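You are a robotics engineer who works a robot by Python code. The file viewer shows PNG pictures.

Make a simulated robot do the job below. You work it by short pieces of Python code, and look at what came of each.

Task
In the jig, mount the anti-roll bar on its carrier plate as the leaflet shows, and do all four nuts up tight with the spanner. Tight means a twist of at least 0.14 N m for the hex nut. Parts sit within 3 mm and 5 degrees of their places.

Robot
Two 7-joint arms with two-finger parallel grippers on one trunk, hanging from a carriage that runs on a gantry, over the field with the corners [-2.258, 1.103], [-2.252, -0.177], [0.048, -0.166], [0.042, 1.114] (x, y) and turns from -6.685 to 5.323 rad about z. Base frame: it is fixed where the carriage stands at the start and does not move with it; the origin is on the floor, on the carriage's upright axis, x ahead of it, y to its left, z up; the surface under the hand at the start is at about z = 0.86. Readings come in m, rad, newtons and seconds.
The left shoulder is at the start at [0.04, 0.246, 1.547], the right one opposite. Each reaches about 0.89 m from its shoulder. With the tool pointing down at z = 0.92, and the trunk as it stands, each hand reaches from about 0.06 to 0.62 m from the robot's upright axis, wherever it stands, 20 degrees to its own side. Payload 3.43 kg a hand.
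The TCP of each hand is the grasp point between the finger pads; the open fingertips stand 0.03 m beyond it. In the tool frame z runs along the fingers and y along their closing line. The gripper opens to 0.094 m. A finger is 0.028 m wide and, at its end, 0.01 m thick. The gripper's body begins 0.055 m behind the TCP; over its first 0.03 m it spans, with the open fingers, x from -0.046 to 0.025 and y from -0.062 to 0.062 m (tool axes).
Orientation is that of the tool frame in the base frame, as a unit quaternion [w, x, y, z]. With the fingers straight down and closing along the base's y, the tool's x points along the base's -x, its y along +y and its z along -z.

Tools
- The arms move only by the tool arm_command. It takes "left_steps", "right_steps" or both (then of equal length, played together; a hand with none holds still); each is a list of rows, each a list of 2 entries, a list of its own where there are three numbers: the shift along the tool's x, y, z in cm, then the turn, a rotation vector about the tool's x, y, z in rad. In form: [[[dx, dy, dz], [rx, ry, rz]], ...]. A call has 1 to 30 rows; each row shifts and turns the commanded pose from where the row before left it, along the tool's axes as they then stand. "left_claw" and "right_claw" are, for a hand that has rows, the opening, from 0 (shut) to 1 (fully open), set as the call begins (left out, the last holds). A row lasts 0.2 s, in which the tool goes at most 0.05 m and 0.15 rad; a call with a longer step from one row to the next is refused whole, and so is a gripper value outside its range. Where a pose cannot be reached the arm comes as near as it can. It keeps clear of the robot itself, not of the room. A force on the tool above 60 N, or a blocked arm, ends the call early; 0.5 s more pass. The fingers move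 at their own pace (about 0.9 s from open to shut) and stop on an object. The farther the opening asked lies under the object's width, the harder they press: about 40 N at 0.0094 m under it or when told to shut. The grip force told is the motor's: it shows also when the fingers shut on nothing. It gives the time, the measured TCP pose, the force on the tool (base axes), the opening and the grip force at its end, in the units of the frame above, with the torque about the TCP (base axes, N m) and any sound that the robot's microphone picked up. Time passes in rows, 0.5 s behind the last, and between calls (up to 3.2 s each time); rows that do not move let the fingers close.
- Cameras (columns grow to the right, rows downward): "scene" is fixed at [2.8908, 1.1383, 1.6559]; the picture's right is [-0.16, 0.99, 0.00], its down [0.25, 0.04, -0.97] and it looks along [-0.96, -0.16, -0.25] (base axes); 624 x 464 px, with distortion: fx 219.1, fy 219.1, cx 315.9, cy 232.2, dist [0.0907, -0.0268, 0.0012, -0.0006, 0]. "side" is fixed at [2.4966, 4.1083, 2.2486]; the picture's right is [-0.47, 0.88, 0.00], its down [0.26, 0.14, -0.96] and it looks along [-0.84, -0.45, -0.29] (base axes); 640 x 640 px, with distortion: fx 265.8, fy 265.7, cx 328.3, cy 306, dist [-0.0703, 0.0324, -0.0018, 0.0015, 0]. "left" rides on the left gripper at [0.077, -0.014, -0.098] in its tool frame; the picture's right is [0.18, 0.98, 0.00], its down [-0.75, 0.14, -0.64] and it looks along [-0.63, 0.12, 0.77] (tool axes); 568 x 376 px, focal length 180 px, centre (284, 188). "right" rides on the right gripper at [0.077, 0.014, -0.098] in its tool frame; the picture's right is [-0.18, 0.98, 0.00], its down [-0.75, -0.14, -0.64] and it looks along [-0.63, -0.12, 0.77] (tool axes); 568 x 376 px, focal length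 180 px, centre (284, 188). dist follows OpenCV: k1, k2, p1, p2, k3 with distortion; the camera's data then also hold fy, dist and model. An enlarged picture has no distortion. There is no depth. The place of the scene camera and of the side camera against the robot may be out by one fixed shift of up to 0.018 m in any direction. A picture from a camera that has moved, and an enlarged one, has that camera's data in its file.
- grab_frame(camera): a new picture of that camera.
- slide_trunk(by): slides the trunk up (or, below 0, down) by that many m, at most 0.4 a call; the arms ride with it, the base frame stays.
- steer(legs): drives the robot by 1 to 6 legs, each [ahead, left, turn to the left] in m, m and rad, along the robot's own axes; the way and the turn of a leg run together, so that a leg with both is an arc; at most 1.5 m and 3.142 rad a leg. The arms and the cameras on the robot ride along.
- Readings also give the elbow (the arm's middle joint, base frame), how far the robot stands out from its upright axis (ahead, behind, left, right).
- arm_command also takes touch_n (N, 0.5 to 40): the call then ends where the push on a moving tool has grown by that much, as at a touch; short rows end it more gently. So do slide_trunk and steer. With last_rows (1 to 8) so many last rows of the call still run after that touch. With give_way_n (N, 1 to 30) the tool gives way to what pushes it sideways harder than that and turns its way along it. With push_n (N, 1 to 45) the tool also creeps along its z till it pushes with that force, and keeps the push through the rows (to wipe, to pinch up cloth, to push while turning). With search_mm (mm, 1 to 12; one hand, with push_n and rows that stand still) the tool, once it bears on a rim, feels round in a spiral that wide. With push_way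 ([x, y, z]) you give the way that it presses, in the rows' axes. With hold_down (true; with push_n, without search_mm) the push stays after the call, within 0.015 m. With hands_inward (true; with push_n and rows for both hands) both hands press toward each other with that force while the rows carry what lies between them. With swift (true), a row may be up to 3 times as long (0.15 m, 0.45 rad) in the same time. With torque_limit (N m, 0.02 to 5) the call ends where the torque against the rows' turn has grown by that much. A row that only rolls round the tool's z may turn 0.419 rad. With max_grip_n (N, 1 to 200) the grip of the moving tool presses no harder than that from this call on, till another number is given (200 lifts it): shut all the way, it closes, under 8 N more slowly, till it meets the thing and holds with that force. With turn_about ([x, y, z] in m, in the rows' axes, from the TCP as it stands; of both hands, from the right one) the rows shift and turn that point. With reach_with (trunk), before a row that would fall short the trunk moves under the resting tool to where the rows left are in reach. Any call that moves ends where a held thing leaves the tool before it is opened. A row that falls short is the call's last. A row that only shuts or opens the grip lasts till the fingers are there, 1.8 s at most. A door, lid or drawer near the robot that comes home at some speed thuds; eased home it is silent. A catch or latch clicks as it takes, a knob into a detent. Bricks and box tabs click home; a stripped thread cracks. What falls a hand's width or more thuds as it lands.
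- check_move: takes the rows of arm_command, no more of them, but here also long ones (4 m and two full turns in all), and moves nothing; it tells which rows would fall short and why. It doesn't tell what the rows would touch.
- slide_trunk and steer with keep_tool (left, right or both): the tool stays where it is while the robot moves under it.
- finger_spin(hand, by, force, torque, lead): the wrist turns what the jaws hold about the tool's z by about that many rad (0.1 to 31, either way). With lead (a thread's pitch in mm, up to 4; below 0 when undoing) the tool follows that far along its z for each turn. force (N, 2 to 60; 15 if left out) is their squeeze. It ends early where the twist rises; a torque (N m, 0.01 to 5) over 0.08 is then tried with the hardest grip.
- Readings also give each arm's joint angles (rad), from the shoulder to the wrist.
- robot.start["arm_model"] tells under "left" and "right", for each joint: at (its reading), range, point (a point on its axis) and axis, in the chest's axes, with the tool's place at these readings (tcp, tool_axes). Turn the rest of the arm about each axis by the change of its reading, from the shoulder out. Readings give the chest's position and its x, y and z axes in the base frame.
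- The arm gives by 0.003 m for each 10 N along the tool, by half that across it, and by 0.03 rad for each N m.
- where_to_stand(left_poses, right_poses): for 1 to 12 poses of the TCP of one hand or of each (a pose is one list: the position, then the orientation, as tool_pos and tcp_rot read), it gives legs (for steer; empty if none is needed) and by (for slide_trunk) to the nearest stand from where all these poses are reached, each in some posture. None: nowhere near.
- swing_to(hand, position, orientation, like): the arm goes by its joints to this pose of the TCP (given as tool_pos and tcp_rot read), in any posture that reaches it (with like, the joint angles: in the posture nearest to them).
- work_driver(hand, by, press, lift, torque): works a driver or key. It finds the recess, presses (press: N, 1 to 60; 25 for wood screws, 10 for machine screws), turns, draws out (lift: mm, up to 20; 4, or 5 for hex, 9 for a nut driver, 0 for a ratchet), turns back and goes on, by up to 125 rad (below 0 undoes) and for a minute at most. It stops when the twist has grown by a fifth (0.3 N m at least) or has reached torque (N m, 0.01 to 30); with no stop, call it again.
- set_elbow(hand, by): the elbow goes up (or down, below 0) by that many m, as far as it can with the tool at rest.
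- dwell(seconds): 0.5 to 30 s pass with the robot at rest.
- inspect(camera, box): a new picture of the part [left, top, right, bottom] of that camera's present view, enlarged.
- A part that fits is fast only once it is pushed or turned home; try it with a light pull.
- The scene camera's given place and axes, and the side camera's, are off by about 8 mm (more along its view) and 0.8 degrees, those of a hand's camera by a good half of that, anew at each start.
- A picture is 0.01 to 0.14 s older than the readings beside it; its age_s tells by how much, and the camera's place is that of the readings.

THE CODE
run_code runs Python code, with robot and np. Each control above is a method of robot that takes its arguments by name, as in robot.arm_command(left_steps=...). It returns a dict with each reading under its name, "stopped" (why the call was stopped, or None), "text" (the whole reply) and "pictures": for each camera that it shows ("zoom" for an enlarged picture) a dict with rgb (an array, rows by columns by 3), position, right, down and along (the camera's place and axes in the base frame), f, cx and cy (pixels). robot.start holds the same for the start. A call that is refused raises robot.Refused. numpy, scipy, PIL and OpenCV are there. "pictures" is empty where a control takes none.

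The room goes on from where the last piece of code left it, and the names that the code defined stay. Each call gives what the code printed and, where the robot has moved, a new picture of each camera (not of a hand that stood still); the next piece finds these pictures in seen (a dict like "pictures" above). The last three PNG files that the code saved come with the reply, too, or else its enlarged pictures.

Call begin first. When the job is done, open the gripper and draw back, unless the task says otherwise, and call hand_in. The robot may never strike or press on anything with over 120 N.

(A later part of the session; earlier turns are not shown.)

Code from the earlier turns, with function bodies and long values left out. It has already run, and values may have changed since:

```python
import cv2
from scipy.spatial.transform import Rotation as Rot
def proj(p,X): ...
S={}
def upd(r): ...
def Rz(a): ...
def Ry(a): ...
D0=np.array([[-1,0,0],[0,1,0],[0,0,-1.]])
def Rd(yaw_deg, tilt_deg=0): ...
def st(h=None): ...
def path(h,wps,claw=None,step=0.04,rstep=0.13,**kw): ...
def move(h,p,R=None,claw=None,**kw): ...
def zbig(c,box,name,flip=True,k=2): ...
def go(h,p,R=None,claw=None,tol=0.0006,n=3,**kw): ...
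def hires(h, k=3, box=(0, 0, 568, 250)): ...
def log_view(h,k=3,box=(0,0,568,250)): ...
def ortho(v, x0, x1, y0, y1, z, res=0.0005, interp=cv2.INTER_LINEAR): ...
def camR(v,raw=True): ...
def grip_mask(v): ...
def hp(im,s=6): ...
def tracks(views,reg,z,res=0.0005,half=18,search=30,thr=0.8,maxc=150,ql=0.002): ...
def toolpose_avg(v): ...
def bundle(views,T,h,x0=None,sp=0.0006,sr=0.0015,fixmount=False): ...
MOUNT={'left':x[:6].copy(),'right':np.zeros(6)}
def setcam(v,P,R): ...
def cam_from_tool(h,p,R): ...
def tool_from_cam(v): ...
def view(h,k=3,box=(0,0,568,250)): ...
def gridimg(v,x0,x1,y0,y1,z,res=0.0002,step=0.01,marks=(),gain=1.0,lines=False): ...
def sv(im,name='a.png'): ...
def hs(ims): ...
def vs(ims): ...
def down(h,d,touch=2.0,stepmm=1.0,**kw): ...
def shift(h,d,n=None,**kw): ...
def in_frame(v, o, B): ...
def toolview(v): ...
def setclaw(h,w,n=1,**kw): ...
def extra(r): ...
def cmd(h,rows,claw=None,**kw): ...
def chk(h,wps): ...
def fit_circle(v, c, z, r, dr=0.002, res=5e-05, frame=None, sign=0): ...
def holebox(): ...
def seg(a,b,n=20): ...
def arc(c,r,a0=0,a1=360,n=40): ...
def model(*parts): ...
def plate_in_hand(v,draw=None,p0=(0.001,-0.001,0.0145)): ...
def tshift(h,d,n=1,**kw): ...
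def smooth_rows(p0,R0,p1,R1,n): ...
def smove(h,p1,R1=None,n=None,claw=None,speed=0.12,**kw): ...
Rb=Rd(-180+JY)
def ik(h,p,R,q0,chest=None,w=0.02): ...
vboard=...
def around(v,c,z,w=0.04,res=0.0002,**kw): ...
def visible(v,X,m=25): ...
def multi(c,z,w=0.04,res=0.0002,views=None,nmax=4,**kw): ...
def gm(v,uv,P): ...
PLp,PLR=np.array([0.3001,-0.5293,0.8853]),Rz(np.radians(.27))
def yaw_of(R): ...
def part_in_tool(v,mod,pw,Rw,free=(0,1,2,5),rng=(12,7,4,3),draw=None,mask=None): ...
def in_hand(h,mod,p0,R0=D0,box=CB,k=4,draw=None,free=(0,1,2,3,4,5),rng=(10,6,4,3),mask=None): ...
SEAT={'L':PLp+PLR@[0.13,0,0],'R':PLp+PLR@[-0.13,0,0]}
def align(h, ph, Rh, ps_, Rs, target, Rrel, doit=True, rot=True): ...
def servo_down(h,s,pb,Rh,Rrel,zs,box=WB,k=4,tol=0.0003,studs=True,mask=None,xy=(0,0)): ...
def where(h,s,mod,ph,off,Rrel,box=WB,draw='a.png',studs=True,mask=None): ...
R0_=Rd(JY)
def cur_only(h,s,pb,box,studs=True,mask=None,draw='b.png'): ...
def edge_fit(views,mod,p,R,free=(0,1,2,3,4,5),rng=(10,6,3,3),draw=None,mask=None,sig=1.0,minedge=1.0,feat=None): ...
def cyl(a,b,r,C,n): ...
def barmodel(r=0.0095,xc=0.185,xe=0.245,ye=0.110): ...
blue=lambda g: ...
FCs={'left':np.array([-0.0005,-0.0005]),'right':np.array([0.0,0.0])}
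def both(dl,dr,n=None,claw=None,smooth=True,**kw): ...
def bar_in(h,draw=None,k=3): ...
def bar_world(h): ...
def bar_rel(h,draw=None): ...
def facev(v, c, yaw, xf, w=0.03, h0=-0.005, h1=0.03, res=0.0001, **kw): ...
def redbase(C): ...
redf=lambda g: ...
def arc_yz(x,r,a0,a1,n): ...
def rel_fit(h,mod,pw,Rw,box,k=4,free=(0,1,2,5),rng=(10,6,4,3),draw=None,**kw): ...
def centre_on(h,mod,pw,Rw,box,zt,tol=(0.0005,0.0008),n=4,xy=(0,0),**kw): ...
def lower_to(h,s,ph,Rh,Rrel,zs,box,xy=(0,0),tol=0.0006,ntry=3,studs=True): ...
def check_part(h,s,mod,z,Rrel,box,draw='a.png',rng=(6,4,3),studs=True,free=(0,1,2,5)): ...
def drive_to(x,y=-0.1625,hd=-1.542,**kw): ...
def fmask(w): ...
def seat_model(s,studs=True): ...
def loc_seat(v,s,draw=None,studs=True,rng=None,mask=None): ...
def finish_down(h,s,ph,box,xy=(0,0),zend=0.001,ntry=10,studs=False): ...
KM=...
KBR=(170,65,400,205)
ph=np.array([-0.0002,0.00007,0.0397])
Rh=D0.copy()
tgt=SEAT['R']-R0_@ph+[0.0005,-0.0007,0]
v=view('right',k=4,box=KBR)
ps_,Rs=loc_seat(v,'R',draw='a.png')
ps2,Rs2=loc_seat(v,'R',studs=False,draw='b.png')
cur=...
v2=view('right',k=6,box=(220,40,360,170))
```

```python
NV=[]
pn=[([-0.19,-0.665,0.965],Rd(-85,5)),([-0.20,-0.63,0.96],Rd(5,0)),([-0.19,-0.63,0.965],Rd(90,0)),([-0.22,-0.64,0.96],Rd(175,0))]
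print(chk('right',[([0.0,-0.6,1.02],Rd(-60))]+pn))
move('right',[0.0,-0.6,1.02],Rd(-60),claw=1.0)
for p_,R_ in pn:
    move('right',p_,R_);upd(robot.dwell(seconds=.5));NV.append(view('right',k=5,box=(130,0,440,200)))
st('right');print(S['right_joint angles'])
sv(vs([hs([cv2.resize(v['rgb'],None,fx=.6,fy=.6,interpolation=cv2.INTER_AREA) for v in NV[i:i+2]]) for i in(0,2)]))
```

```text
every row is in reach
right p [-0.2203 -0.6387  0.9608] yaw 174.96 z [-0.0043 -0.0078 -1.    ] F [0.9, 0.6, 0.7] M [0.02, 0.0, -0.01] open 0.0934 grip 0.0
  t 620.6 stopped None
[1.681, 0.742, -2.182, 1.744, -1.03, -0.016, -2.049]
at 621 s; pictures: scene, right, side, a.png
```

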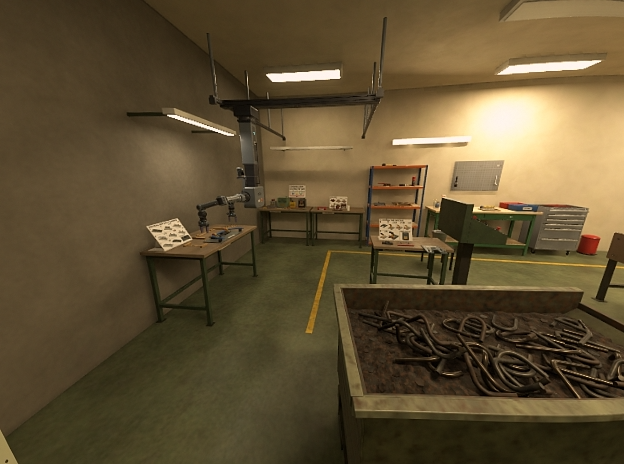

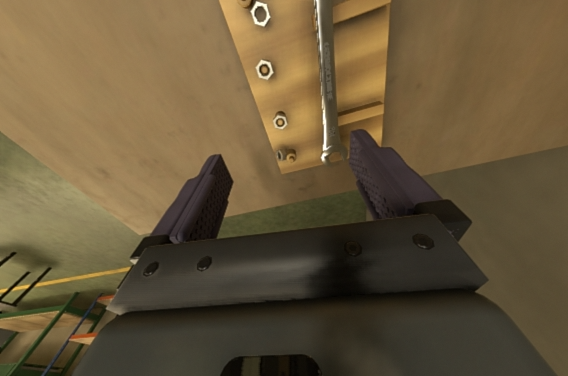

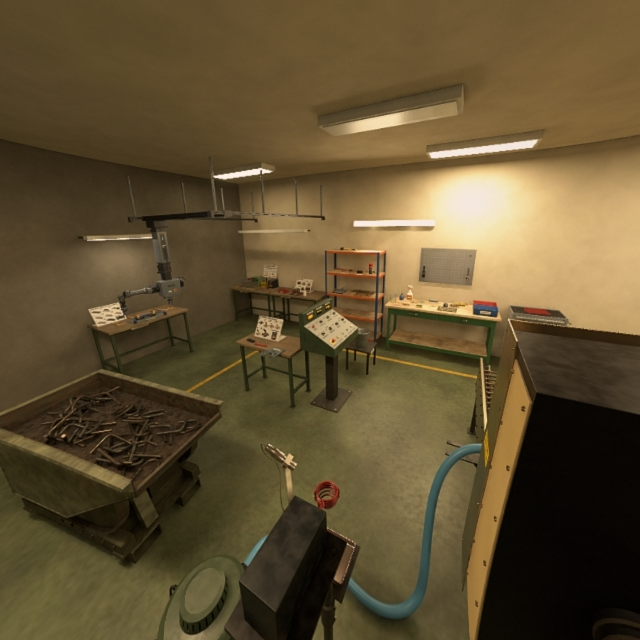

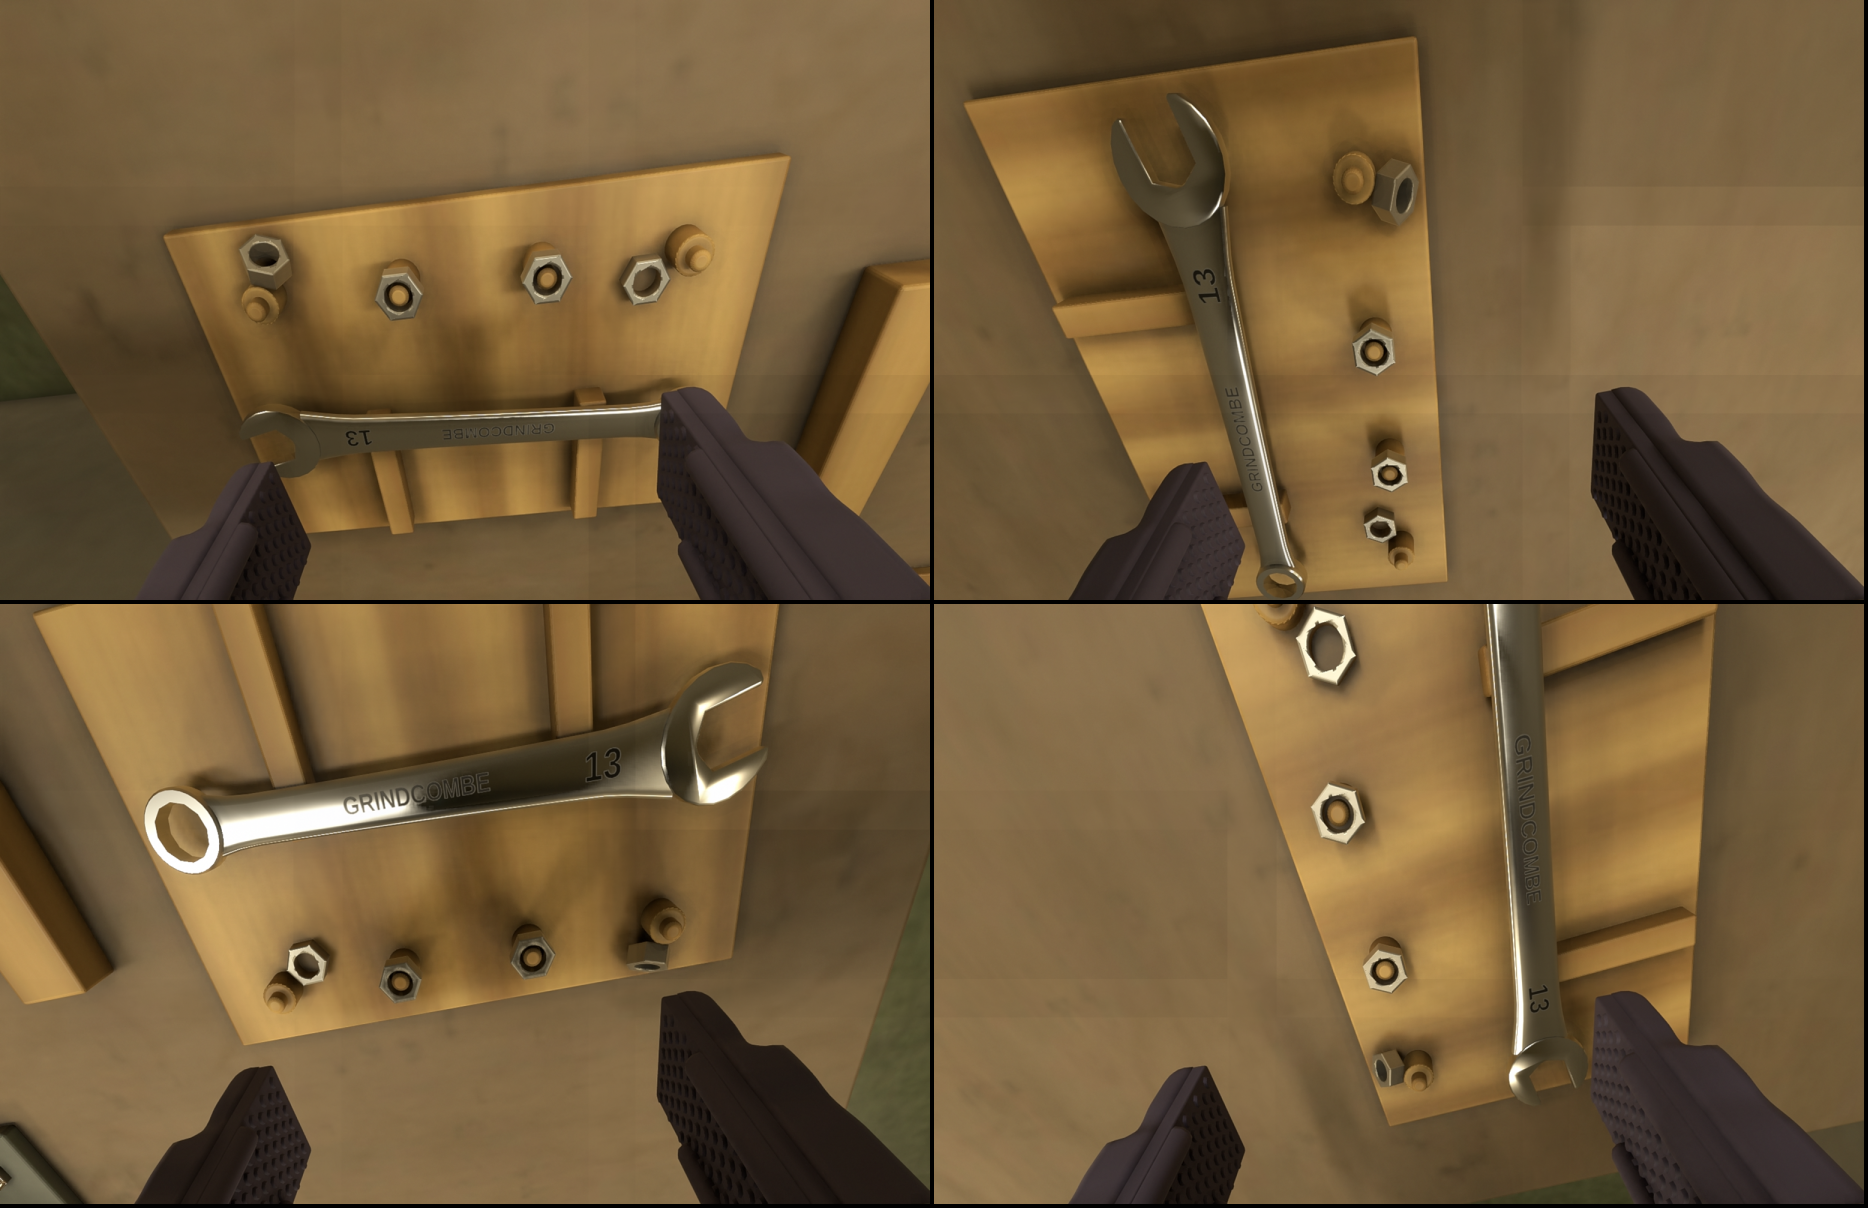

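```python
NVA=NV+[vboard]
T=tracks(NVA,(-0.30,-0.07,-0.76,-0.58),0.856,res=0.0002,half=20,search=22,thr=0.8,maxc=200)
print(len(T))
x,(P,RR),X,em=bundle(NVA,T,'right',x0=MOUNT['right'],fixmount=True)
for v_,p_,R_ in zip(NVA,P,RR): setcam(v_,p_,R_)
g=em<0.001
h_,e_=np.histogram(X[g,2],bins=np.arange(0.845,0.885,0.0005));print([(float(round(a,4)),int(b)) for a,b in zip(e_,h_) if b])
sv(vs([gridimg(NVA[i],-0.285,-0.10,-0.66,-0.61,z,0.00012,step=0.005) for i,z in((4,0.8755),(0,0.8755),(2,0.8755))]),'a.png')
```

```text
133
mount [-0.0061 -0.003   0.006  -0.0022  0.0043  0.0029] sd [0. 0. 0. 0. 0. 0.] median err mrad 0.24205918569436677 inl 0.9022556390977443
[[ 0.3899 -0.3376 -0.0582 -0.3801 -0.2017  0.3288]
 [ 0.28    0.5205  0.1845  0.1739 -0.1659  0.2252]
 [-0.546  -0.3124 -0.2957 -0.2269  0.3071  0.4422]
 [ 0.2321  0.2054  0.1671  0.2761 -0.2    -0.1353]
 [-0.3559 -0.076   0.0023  0.1202  0.2886 -0.7303]]
[(0.853, 1), (0.856, 1), (0.8565, 10), (0.857, 15), (0.8575, 2), (0.858, 5), (0.8585, 1), (0.859, 1), (0.862, 2), (0.8625, 5), (0.863, 41), (0.8635, 1), (0.8655, 1), (0.866, 1), (0.8665, 1), (0.8675, 2), (0.868, 3), (0.8685, 8), (0.869, 8), (0.8695, 1), (0.87, 1), (0.8705, 1)]
at 621 s; pictures: a.png
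```

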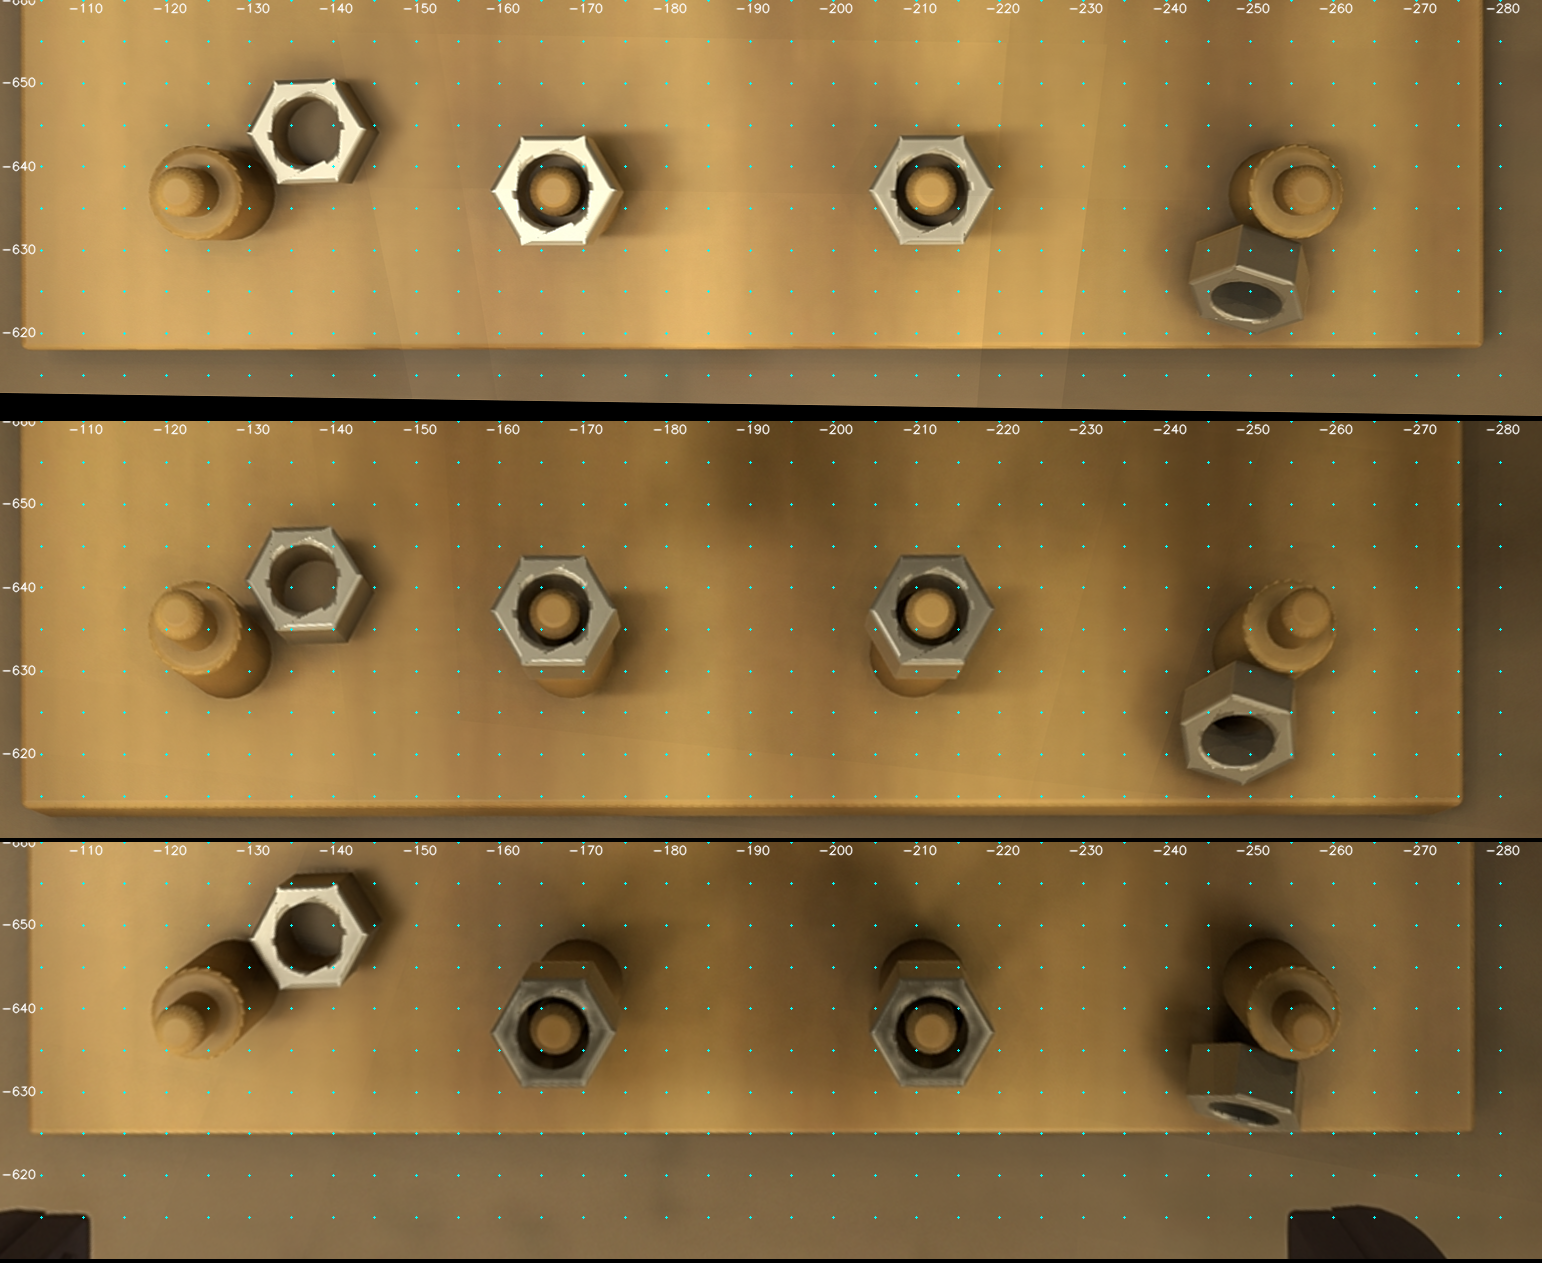

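```python
setclaw('right',0.014)
vf2=view('right',k=6,box=(230,110,340,235))
p,R=tool_from_cam(vf2);B=R@np.array([[0,0,1],[1,0,0],[0,1,0.]])  # y, z, x
w=in_frame(vf2,p,B)
p,R=tool_from_cam(NV[1]);B2=R@np.array([[1,0,0],[0,0,1],[0,1,0.]]);w2=in_frame(NV[1],p,B2)
sv(hs([gridimg(w,-0.035,0.035,-0.04,0.036,0.0138,0.0001,step=0.005,gain=2.0),gridimg(w2,-0.03,0.03,-0.04,0.036,-0.0478,0.0001,step=0.005,gain=2.0)]));st('right')
def hexm(z=0,af=0.013,n=6,hole=True):
    r=af/np.sqrt(3);V=[np.array([r*np.cos(a),r*np.sin(a),z]) for a in np.radians(np.arange(7)*60)]
    return model(*[seg(V[i]+(V[i+1]-V[i])*.12,V[i]+(V[i+1]-V[i])*.88,n) for i in range(6)])
def hexsil(C,hh=0.0065,af=0.013,n=6):
    # outline of a nut (origin: middle of its top face, flats facing +-y) seen from C
    r=af/np.sqrt(3);V=[np.array([r*np.cos(a),r*np.sin(a),0]) for a in np.radians(np.arange(7)*60)];parts=[];fr=[]
    for i in range(6):
        m=(V[i]+V[i+1])/2;f=(C-m)@m>0;fr.append(f);dz=np.array([0,0,(-hh+0.0002 if f else -0.0002) if C[2]>0 else (-0.0002 if f else -hh)])
        parts.append(seg(V[i]+(V[i+1]-V[i])*.15+dz,V[i]+(V[i+1]-V[i])*.85+dz,n))
    for i in range(6):
        if fr[i]!=fr[i-1]: parts.append(seg(V[i]*.985+[0,0,-.001],V[i]*.985+[0,0,-hh+.001],3))
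    return model(*parts)
NP={}
for nm,c in(('n1',[-0.1335,-0.6447,0.8633]),('n2',[-0.1665,-0.6372,0.8753]),('n3',[-0.2117,-0.6373,0.8753])):
    p,R,q=edge_fit(NVA,hexsil,c,np.eye(3),free=(0,1,2,5),rng=(6,4,3));NP[nm]=(p,R);print(nm,p,yaw_of(R),q)
```

```text
right p [-0.2202 -0.6385  0.9604] yaw 174.96 z [-0.0043 -0.0078 -1.    ] F [-0.4, -0.6, -0.5] M [-0.01, 0.03, 0.01] open 0.0165 grip 0.0
  t 626.0 stopped None
n1 [-0.1332 -0.6451  0.8635] 3.2829895838813785 (173, 0.66)
n2 [-0.1665 -0.6371  0.8751] 0.6108262656115467 (187, 0.53)
n3 [-0.2119 -0.6372  0.875 ] -0.37517617912882023 (175, 0.71)
at 626 s; pictures: scene, right, side, a.png
```

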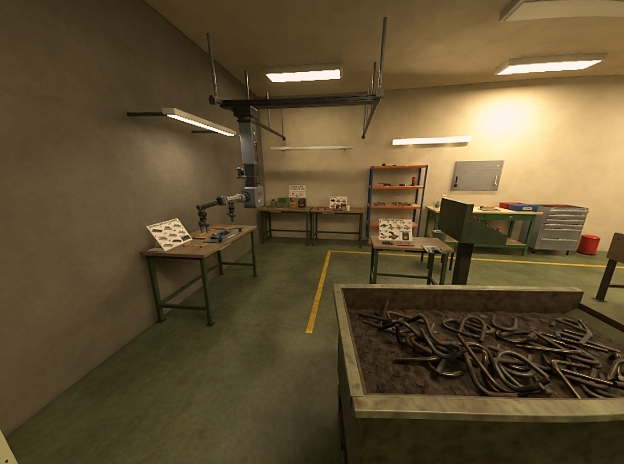

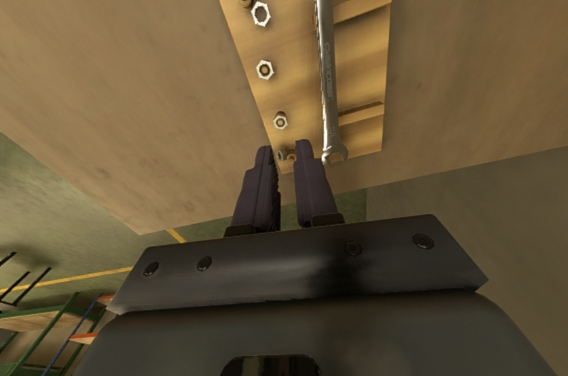

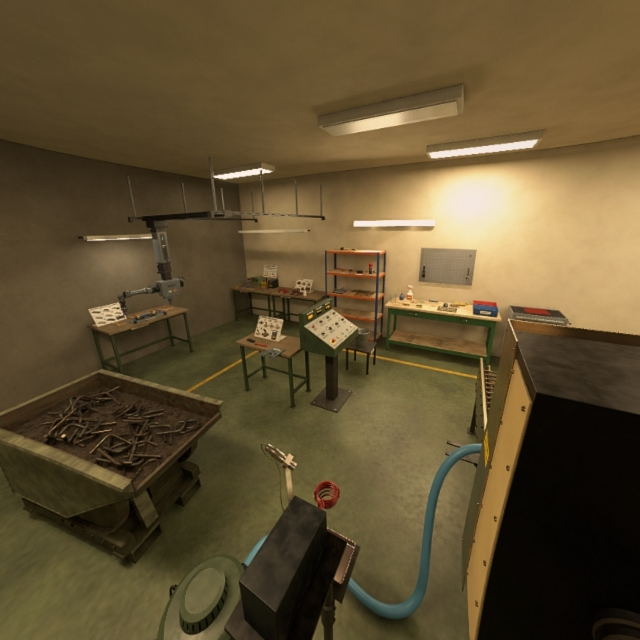

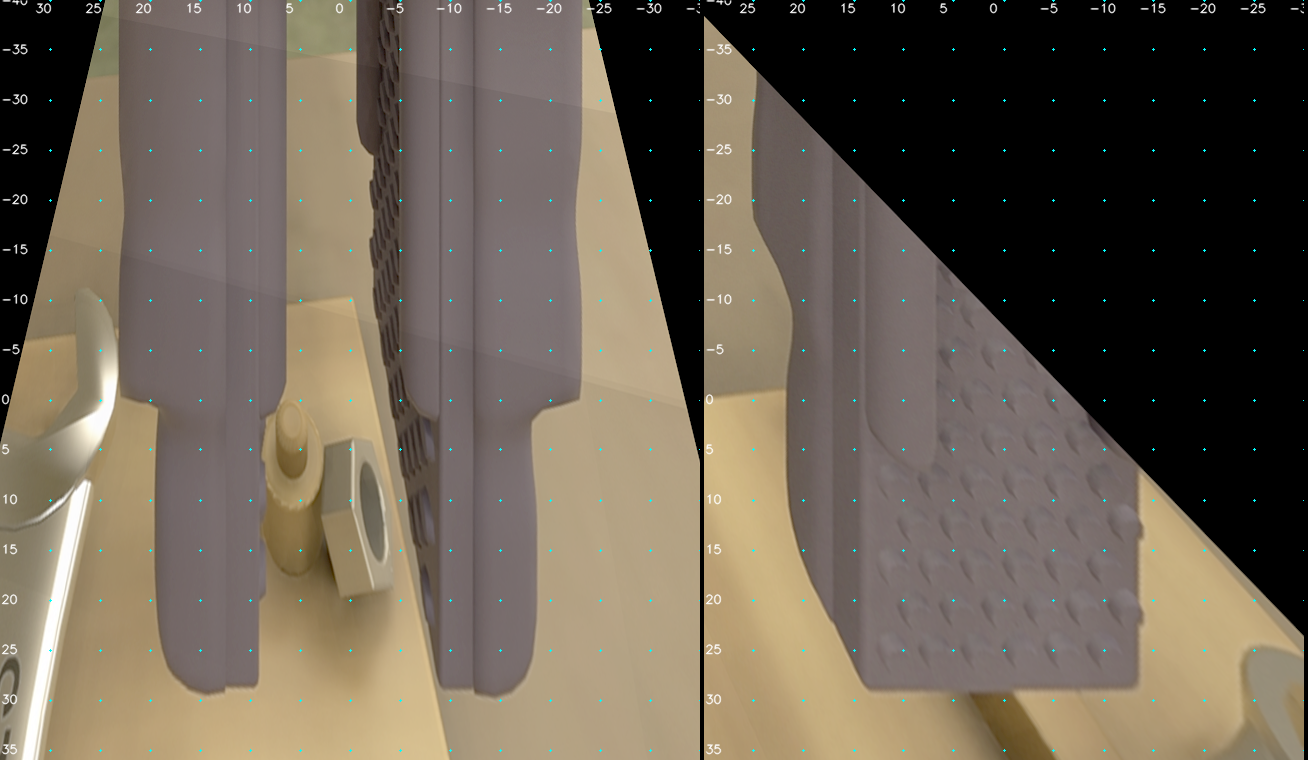

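```python
path('right',[([-0.22,-0.60,1.04],Rd(70)),([-0.30,-0.56,1.06],Rd(-50))])
move('left',[0.45,-0.55,1.02],Rb)
drive_to(-0.20)
STUD={s+f:SEAT[s]+PLR@[0,y,0]+[0.0003,-0.0003,0] for s in'LR' for f,y in(('f',.044),('r',-.044))};print(STUD)
NOFF=0.0095
def nut_pose(c,yaw,zb):
    # TCP pose that has the nut's axis at c, NOFF toward the camera, and the nut's bottom at height zb
    R=Rd(yaw);return np.array([c[0],c[1],zb])-R@np.array([NOFF+FCs['left'][0],FCs['left'][1],0.0285]),R
c=NP['n2'][0]
g0=nut_pose(c,-179.6,0.8686)
print(chk('left',[(g0[0]+[0,0,.1],g0[1]),g0,(g0[0]+[0,0,.13],g0[1])]))
for k,ys in(('Rf',(-210,-300)),('Lf',(-210,-300)),('Rr',(-30,-120)),('Lr',(-30,-120))):
    a=nut_pose(STUD[k],ys[0],0.90);b=nut_pose(STUD[k],ys[1],0.89)
    print(k,chk('left',[(a[0]+[0,0,.08],Rd(-180 if ys[0]<-180 else -100)),(a[0]+[0,0,.08],a[1]),a,b]))
```

```text
robot at [-0.2071, -0.1595, -1.55]
{'Lf': array([ 0.4304, -0.4849,  0.8853]), 'Lr': array([ 0.4308, -0.5729,  0.8853]), 'Rf': array([ 0.1704, -0.4861,  0.8853]), 'Rr': array([ 0.1708, -0.5741,  0.8853])}
every row is in reach
Rf every row is in reach
Lf every row is in reach
Rr left hand would fall short: row 10, 11 (row 10: joint 5, 7 at its end (1 is at the shoulder); short by 0.002 m and 0.244 rad; another posture of the arm reaches the last pose; with reach_with the robot looks for a place from which the rows are in reach)
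Lr every row is in reach
at 637 s; pictures: scene, right, left, side
```

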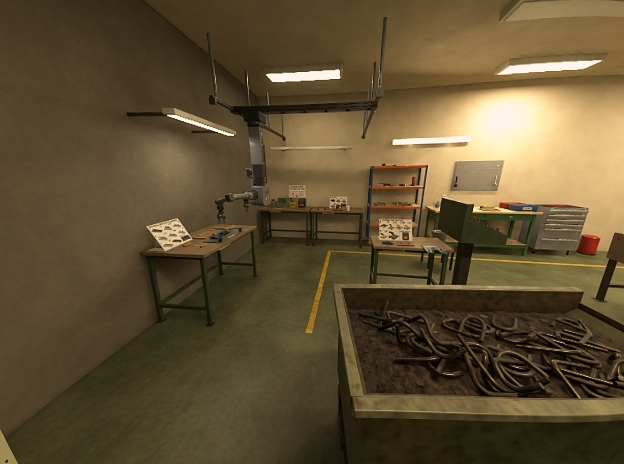

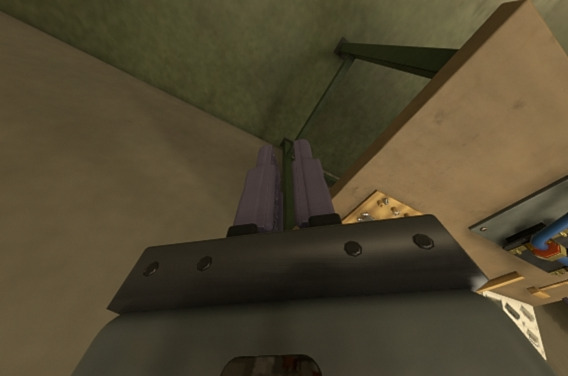

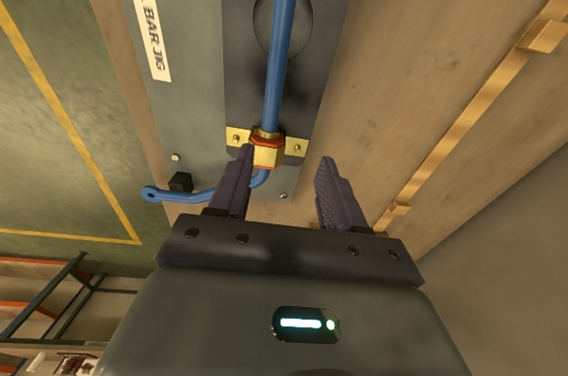

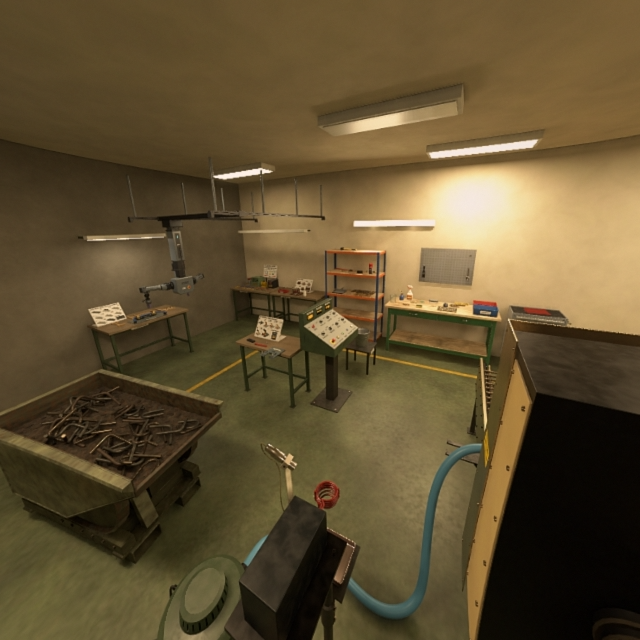

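```python
import inspect as _i, time
for k,v in S.items():
    if k not in('pictures','text'): print(k,':',str(v)[:150])
print(NP)
print(len(NVA),[ (v['hand'],np.round(v['position'],3),v['rgb'].shape) for v in NVA])
sv(hs([gridimg(v,-0.31,-0.08,-0.76,-0.60,0.866,0.0003,gain=1.3) for v in NVA[:2]]),'a.png')
sv(hs([gridimg(v,-0.31,-0.08,-0.76,-0.60,0.866,0.0003,gain=1.3) for v in NVA[2:4]]),'b.png')
```

```text
stopped : None
time : 636.6
left_tool_pos : [0.2083, -0.5499, 1.0247]
left_tcp_rot : [0.0, 1.0, -0.001, 0.0]
left_ft_force : [0.1, 0.4, 0.3]
left_moment : [0.0, 0.01, -0.01]
left_opening : 0.0549
left_grip_force : 0.0
left_joint angles : [1.625, 1.253, -1.873, 1.941, -1.33, -0.075, 0.648]
left_elbow : [0.3565, -0.3183, 1.3626]
right_tool_pos : [-0.5463, -0.5557, 1.0605]
right_tcp_rot : [-0.001, 0.426, 0.905, 0.001]
right_ft_force : [-0.1, 0.7, 0.0]
right_moment : [-0.03, 0.01, 0.02]
right_opening : 0.0139
right_grip_force : 0.0
right_joint angles : [1.812, 1.178, -1.991, 2.096, -1.356, -0.019, 1.801]
right_elbow : [-0.7488, -0.3677, 1.3878]
trunk travel left (down, up) : [-0.518, 0.263]
robot x, y, heading : [-0.2071, -0.1595, -1.55]
stands out : [0.462, 0.094, 0.633, 0.625]
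chest position : [-0.206, -0.1577, 1.3655]
chest axes : [[0.0247, -0.9997, 0.0], [0.9997, 0.0247, 0.0002], [-0.0002, 0.0, 1.0]]
arm_model : {'left': {'at': [0.50754, -0.26232, -0.69813, 1.22644, 0.60092, -1.81881, 0.14067], 'range': [[-1.15192, 2.96706], [-0.40143, 2.56563], [-2.56563, 2.5
left joints allow a turn about the tool's z of : [3.665, -2.269]
left_mean force : [0.04, -0.08, -0.04]
right_mean force : [0.16, 0.02, 0.03]
stopped in row 18 (left hand) : the force on the tool changed by as much as was asked; the commanded pose now lies on the row's line, as far along as the tool got
left hand out of reach, approached as far as the arm can : row 2 (row 2: joint 3 at its end (1 is at the shoulder); short by 0.003 m and 0.0 rad)
right hand out of reach, approached as far as the arm can : row 11 (row 11: joint 5, 7 at its end (1 is at the shoulder); short by 0.003 m and 0.105 rad)
right joints allow a turn about the tool's z of : [1.222, -4.712]
stopped in row 6 (left hand) : the force on the tool changed by as much as was asked; the commanded pose now lies on the row's line, as far along as the tool got
stopped in row 5 (left hand) : the force on the tool changed by as much as was asked; the commanded pose now lies on the row's line, as far along as the tool got
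stopped in row 3 (right hand) : the force on the tool changed by as much as was asked; the commanded pose now lies on the row's line, as far along as the tool got
stopped in row 10 (right hand) : the force on the tool changed by as much as was asked; the commanded pose now lies on the row's line, as far along as the tool got
stopped in row 6 (right hand) : the force on the tool changed by as much as was asked; the commanded pose now lies on the row's line, as far along as the tool got
stopped in row 9 (left hand) : the force on the tool changed by as much as was asked; the commanded pose now lies on the row's line, as far along as the tool got
stopped in row 4 (left hand) : the force on the tool changed by as much as was asked; the commanded pose now lies on the row's line, as far along as the tool got
stopped in row 8 (right hand) : the force on the tool changed by as much as was asked; the commanded pose now lies on the row's line, as far along as the tool got
{'n1': (array([-0.1332, -0.6451,  0.8635]), array([[ 0.9984, -0.0573,  0.    ],
       [ 0.0573,  0.9984,  0.    ],
       [ 0.    ,  0.    ,  1.    ]])), 'n2': (array([-0.1665, -0.6371,  0.8751]), array([[ 0.9999, -0.0107,  0.    ],
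       [ 0.0107,  0.9999,  0.    ],
       [ 0.    ,  0.    ,  1.    ]])), 'n3': (array([-0.2119, -0.6372,  0.875 ]), array([[ 1.    ,  0.0065,  0.    ],
       [-0.0065,  1.    ,  0.    ],
       [ 0.    ,  0.    ,  1.    ]]))}
5 [('right', array([-0.188, -0.582,  1.051]), (1000, 1550, 3)), ('right', array([-0.27 , -0.624,  1.052]), (1000, 1550, 3)), ('right', array([-0.2  , -0.703,  1.058]), (1000, 1550, 3)), ('right', array([-0.15 , -0.657,  1.053]), (1000, 1550, 3)), ('right', array([-0.203, -0.63 ,  1.083]), (840, 1560, 3))]
at 637 s; pictures: a.png, b.png
```

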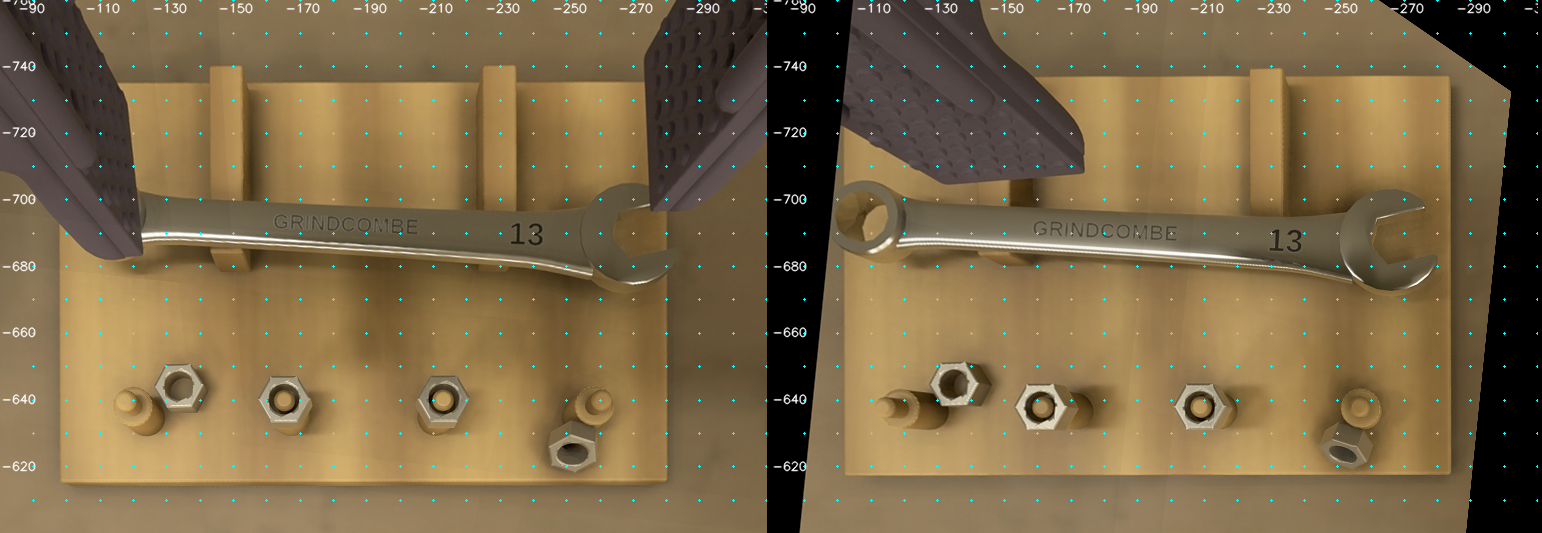

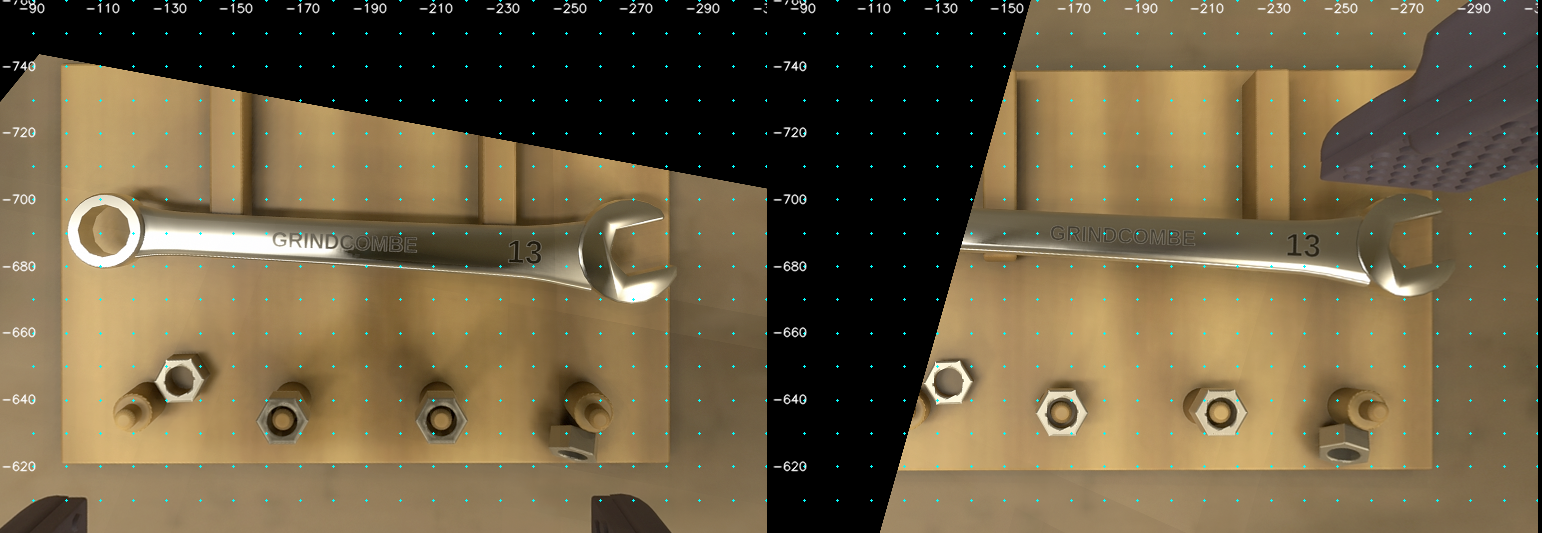

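```python
c2=NP['n2'][0]
p,R=nut_pose(c2,-179.6,0.8686);print(p)
print(chk('left',[(p+[0,0,0.12],R),(p+[0,0,0.03],R),(p,R)])[:400])
r=smove('left',p+[0,0,0.12],R,claw=0.026/0.094,speed=0.15)
r=smove('left',p+[0,0,0.022],R);st('left')
NBX=(220,80,360,200)
v=view('left',k=5,box=NBX)
pp,RR,q=edge_fit(v,hexsil,c2,NP['n2'][1],free=(0,1,5),rng=(12,8,4,3),draw='a.png',mask=fmask(0.026));print(pp,yaw_of(RR),q)
```

```text
[-0.1755 -0.6377  0.8971]
every row is in reach
left p [-0.1746 -0.6355  0.9191] yaw -179.54 z [-0.     0.004 -1.   ] F [0.2, 0.4, 0.1] M [0.04, -0.03, -0.02] open 0.0257 grip 0.1
  t 643.3 stopped None
[-0.1671 -0.6365  0.8751] 1.1793043977824291 (39, 0.43)
at 643 s; pictures: scene, left, side, a.png
```

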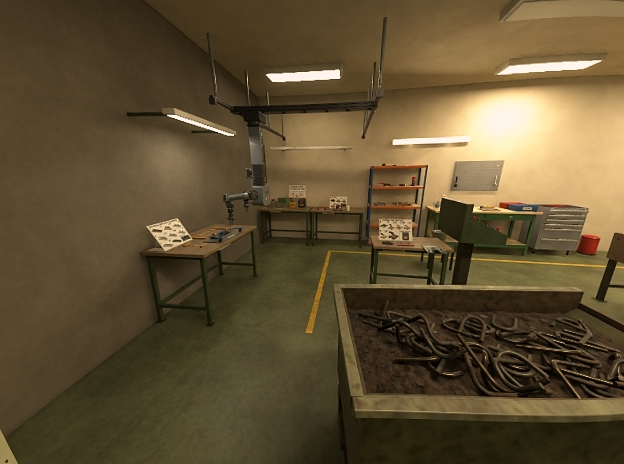

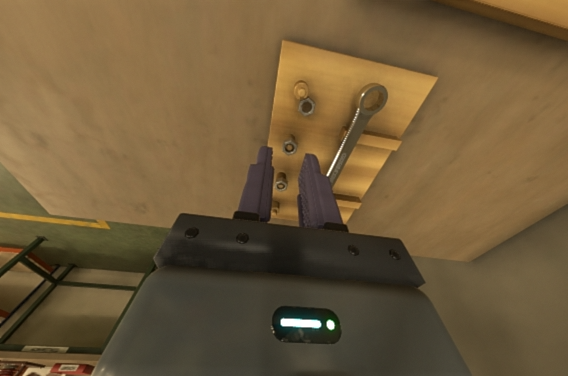

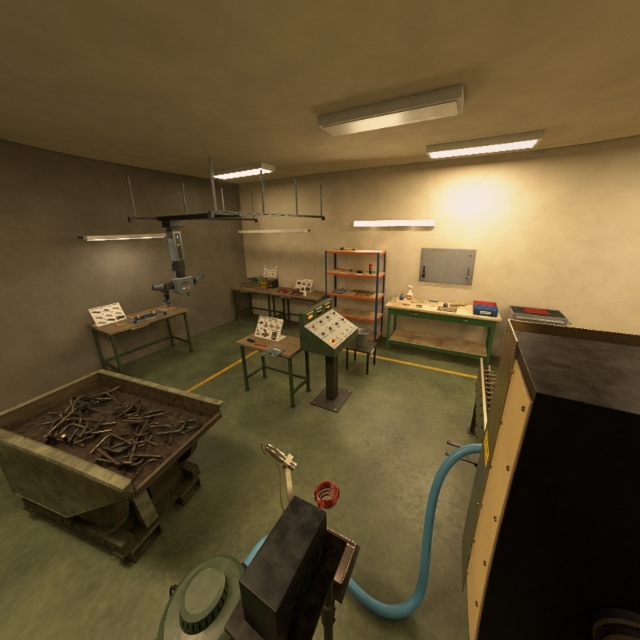

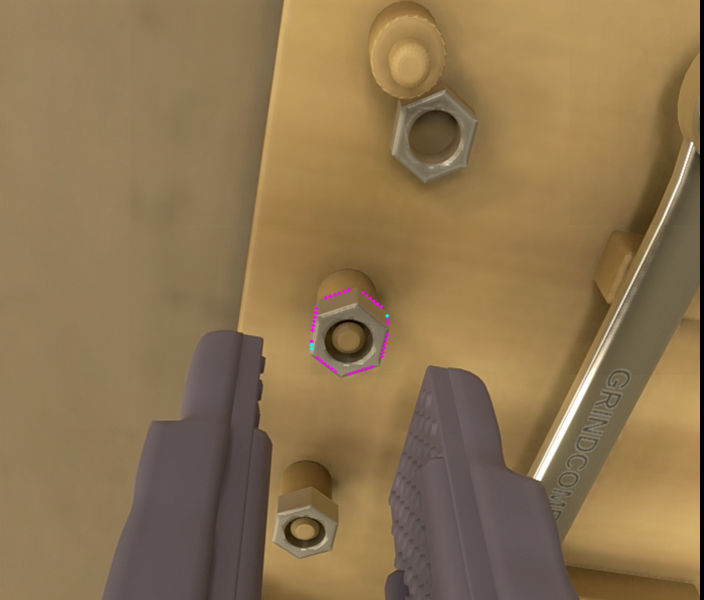

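```python
c2n=pp.copy()
p,R=nut_pose(c2n,-179.6,0.8686)
r=go('left',p+[0,0,0.010],R)
r=go('left',p,R,touch_n=3,n=2);st('left')
NB6=(245,110,339,172)
def nut_in_tool(h='left',p0=None,R0=None,free=(0,1,5),draw='a.png',w=None,rng=(14,8,4,3)):
    v=view(h,k=6,box=NB6);tv=toolview(v)
    if p0 is None: p0=np.array([NOFF+FCs[h][0],FCs[h][1],0.022])
    if R0 is None: R0=D0
    p,R,q=edge_fit(tv,hexsil,p0,R0,free=free,rng=rng,draw=draw,mask=fmask(S[h+'_opening'] if w is None else w) if False else None)
    print('nut in tool mm',p*1000,'rot',np.degrees(Rot.from_matrix(R@R0.T).as_rotvec()),q);return p,R,v
pn,Rn,v=nut_in_tool()
```

```text
left p [-0.1774 -0.6355  0.8959] yaw -180.00 z [-0.004 -0.002 -1.   ] F [0.2, 1.2, -0.1] M [0.01, -0.02, 0.01] open 0.0257 grip 0.1
  t 648.3 stopped None
nut in tool mm [ 9.8849 -0.9127 22.    ] rot [ 0.      0.     -4.2624] (34, 0.77)
at 648 s; pictures: scene, left, side, a.png
```

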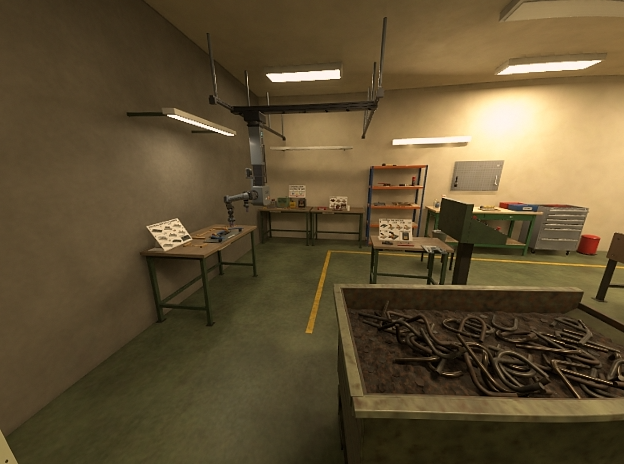

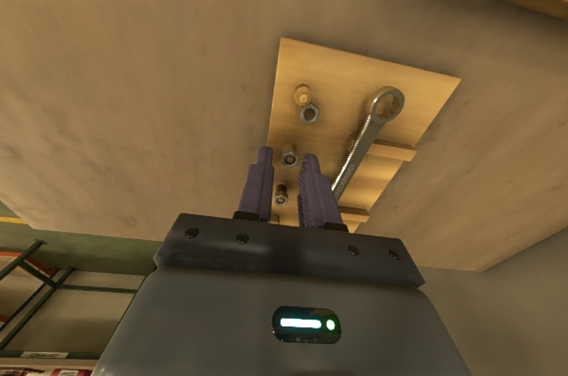

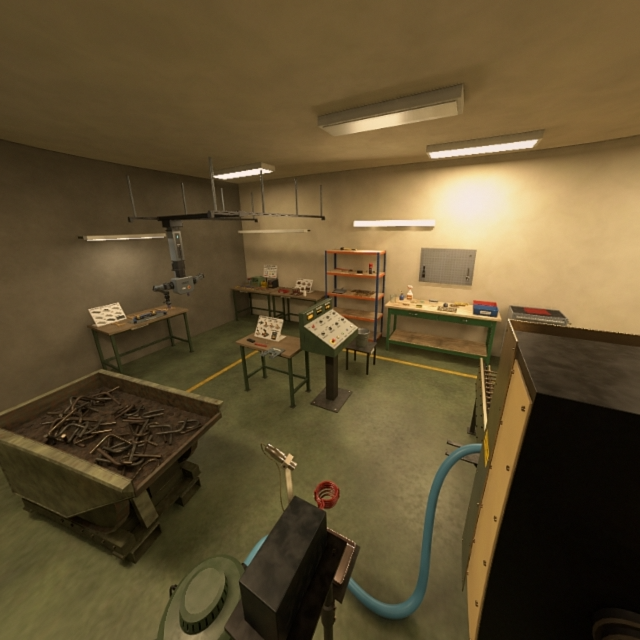

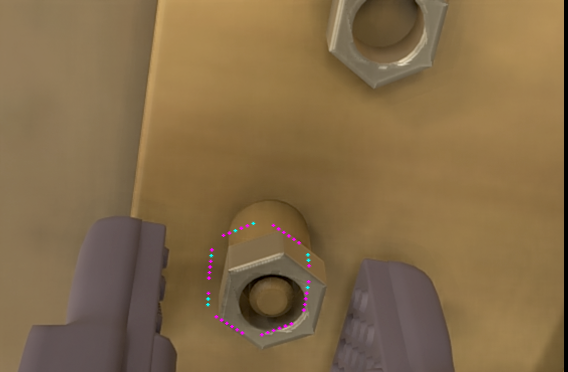

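```python
def search_fit(v,mod,p0,R0,ax=(0,1),span=0.003,step=0.0003,yaws=(0,),sig=1.2,mask=None):
    # brute-force search of the edge score over shifts along two axes and turns about the model's z
    g=cv2.GaussianBlur(np.sqrt(v['rgb'].astype(np.float32))*16,(0,0),sig)
    gx=cv2.Sobel(g,cv2.CV_32F,1,0,ksize=3)/8;gy=cv2.Sobel(g,cv2.CV_32F,0,1,ksize=3)/8
    best=(-1,None,None);ss=np.arange(-span,span+1e-9,step)
    for yw in yaws:
        R=R0@Rz(np.radians(yw));P0,T0=mod(R.T@(v['position']-p0)) if callable(mod) else mod
        P=p0+P0@R.T;uv=proj(v,P);t=proj(v,P+1e-4*T0@R.T)-uv;t/=np.linalg.norm(t,axis=1)[:,None];n=np.stack([-t[:,1],t[:,0]],1)
        D=np.zeros((len(ss),len(ss),3));D[...,ax[0]]=ss[:,None];D[...,ax[1]]=ss[None,:];D=D.reshape(-1,3)
        U=proj(v,P[None]+D[:,None]).astype(np.float32)
        e=np.linalg.norm(cv2.remap(gx,U[...,0],U[...,1],cv2.INTER_LINEAR)*n[None,:,0,None]+cv2.remap(gy,U[...,0],U[...,1],cv2.INTER_LINEAR)*n[None,:,1,None],axis=2)
        sc=np.sqrt(np.minimum(e,12)).mean(1);k=sc.argmax()
        if sc[k]>best[0]: best=(sc[k],p0+D[k],R)
    return best
def nutmod(C):
    a=hexsil(C);b=model(arc(np.zeros(3),0.00445,0,2*np.pi,16)) if False else None
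    t=hexm(z=-0.0002,af=0.0128,n=4)
    return np.vstack([a[0],t[0]]),np.vstack([a[1],t[1]])
def nut_in_tool(h='left',p0=None,R0=None,free=(0,1,5),draw='a.png',v=None,span=0.003,yaws=(-6,-3,0,3,6),box=(245,115,339,177)):
    if v is None: v=view(h,k=6,box=box)
    tv=toolview(v)
    if p0 is None: p0=np.array([NOFF+FCs[h][0],FCs[h][1],0.022])
    if R0 is None: R0=D0
    sc,p,R=search_fit(tv,nutmod,np.array(p0),R0,span=span,yaws=yaws)
    p,R,q=edge_fit(tv,nutmod,p,R,free=free,rng=(3,2,2),draw=draw)
    print('nut in tool mm',p*1000,'rot',np.degrees(Rot.from_matrix(R@D0.T).as_rotvec()),q,'score %.2f'%sc);return p,R,v
tp,tR=tool_from_cam(v);print(tp,tR.T@(c2n-tp))
pn,Rn,v=nut_in_tool(p0=tR.T@(c2n-tp))
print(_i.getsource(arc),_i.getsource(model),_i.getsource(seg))
```

```text
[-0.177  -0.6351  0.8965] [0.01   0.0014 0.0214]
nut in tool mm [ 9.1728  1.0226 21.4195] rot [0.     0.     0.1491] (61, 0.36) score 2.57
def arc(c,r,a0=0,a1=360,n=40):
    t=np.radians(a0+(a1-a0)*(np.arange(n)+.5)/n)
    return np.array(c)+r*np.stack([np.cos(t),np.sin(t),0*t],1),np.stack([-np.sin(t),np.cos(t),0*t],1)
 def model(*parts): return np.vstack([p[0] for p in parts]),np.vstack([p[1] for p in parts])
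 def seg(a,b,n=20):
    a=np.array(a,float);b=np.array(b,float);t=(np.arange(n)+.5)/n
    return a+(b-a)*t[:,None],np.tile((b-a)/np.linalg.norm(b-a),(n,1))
at 648 s; pictures: a.png
```

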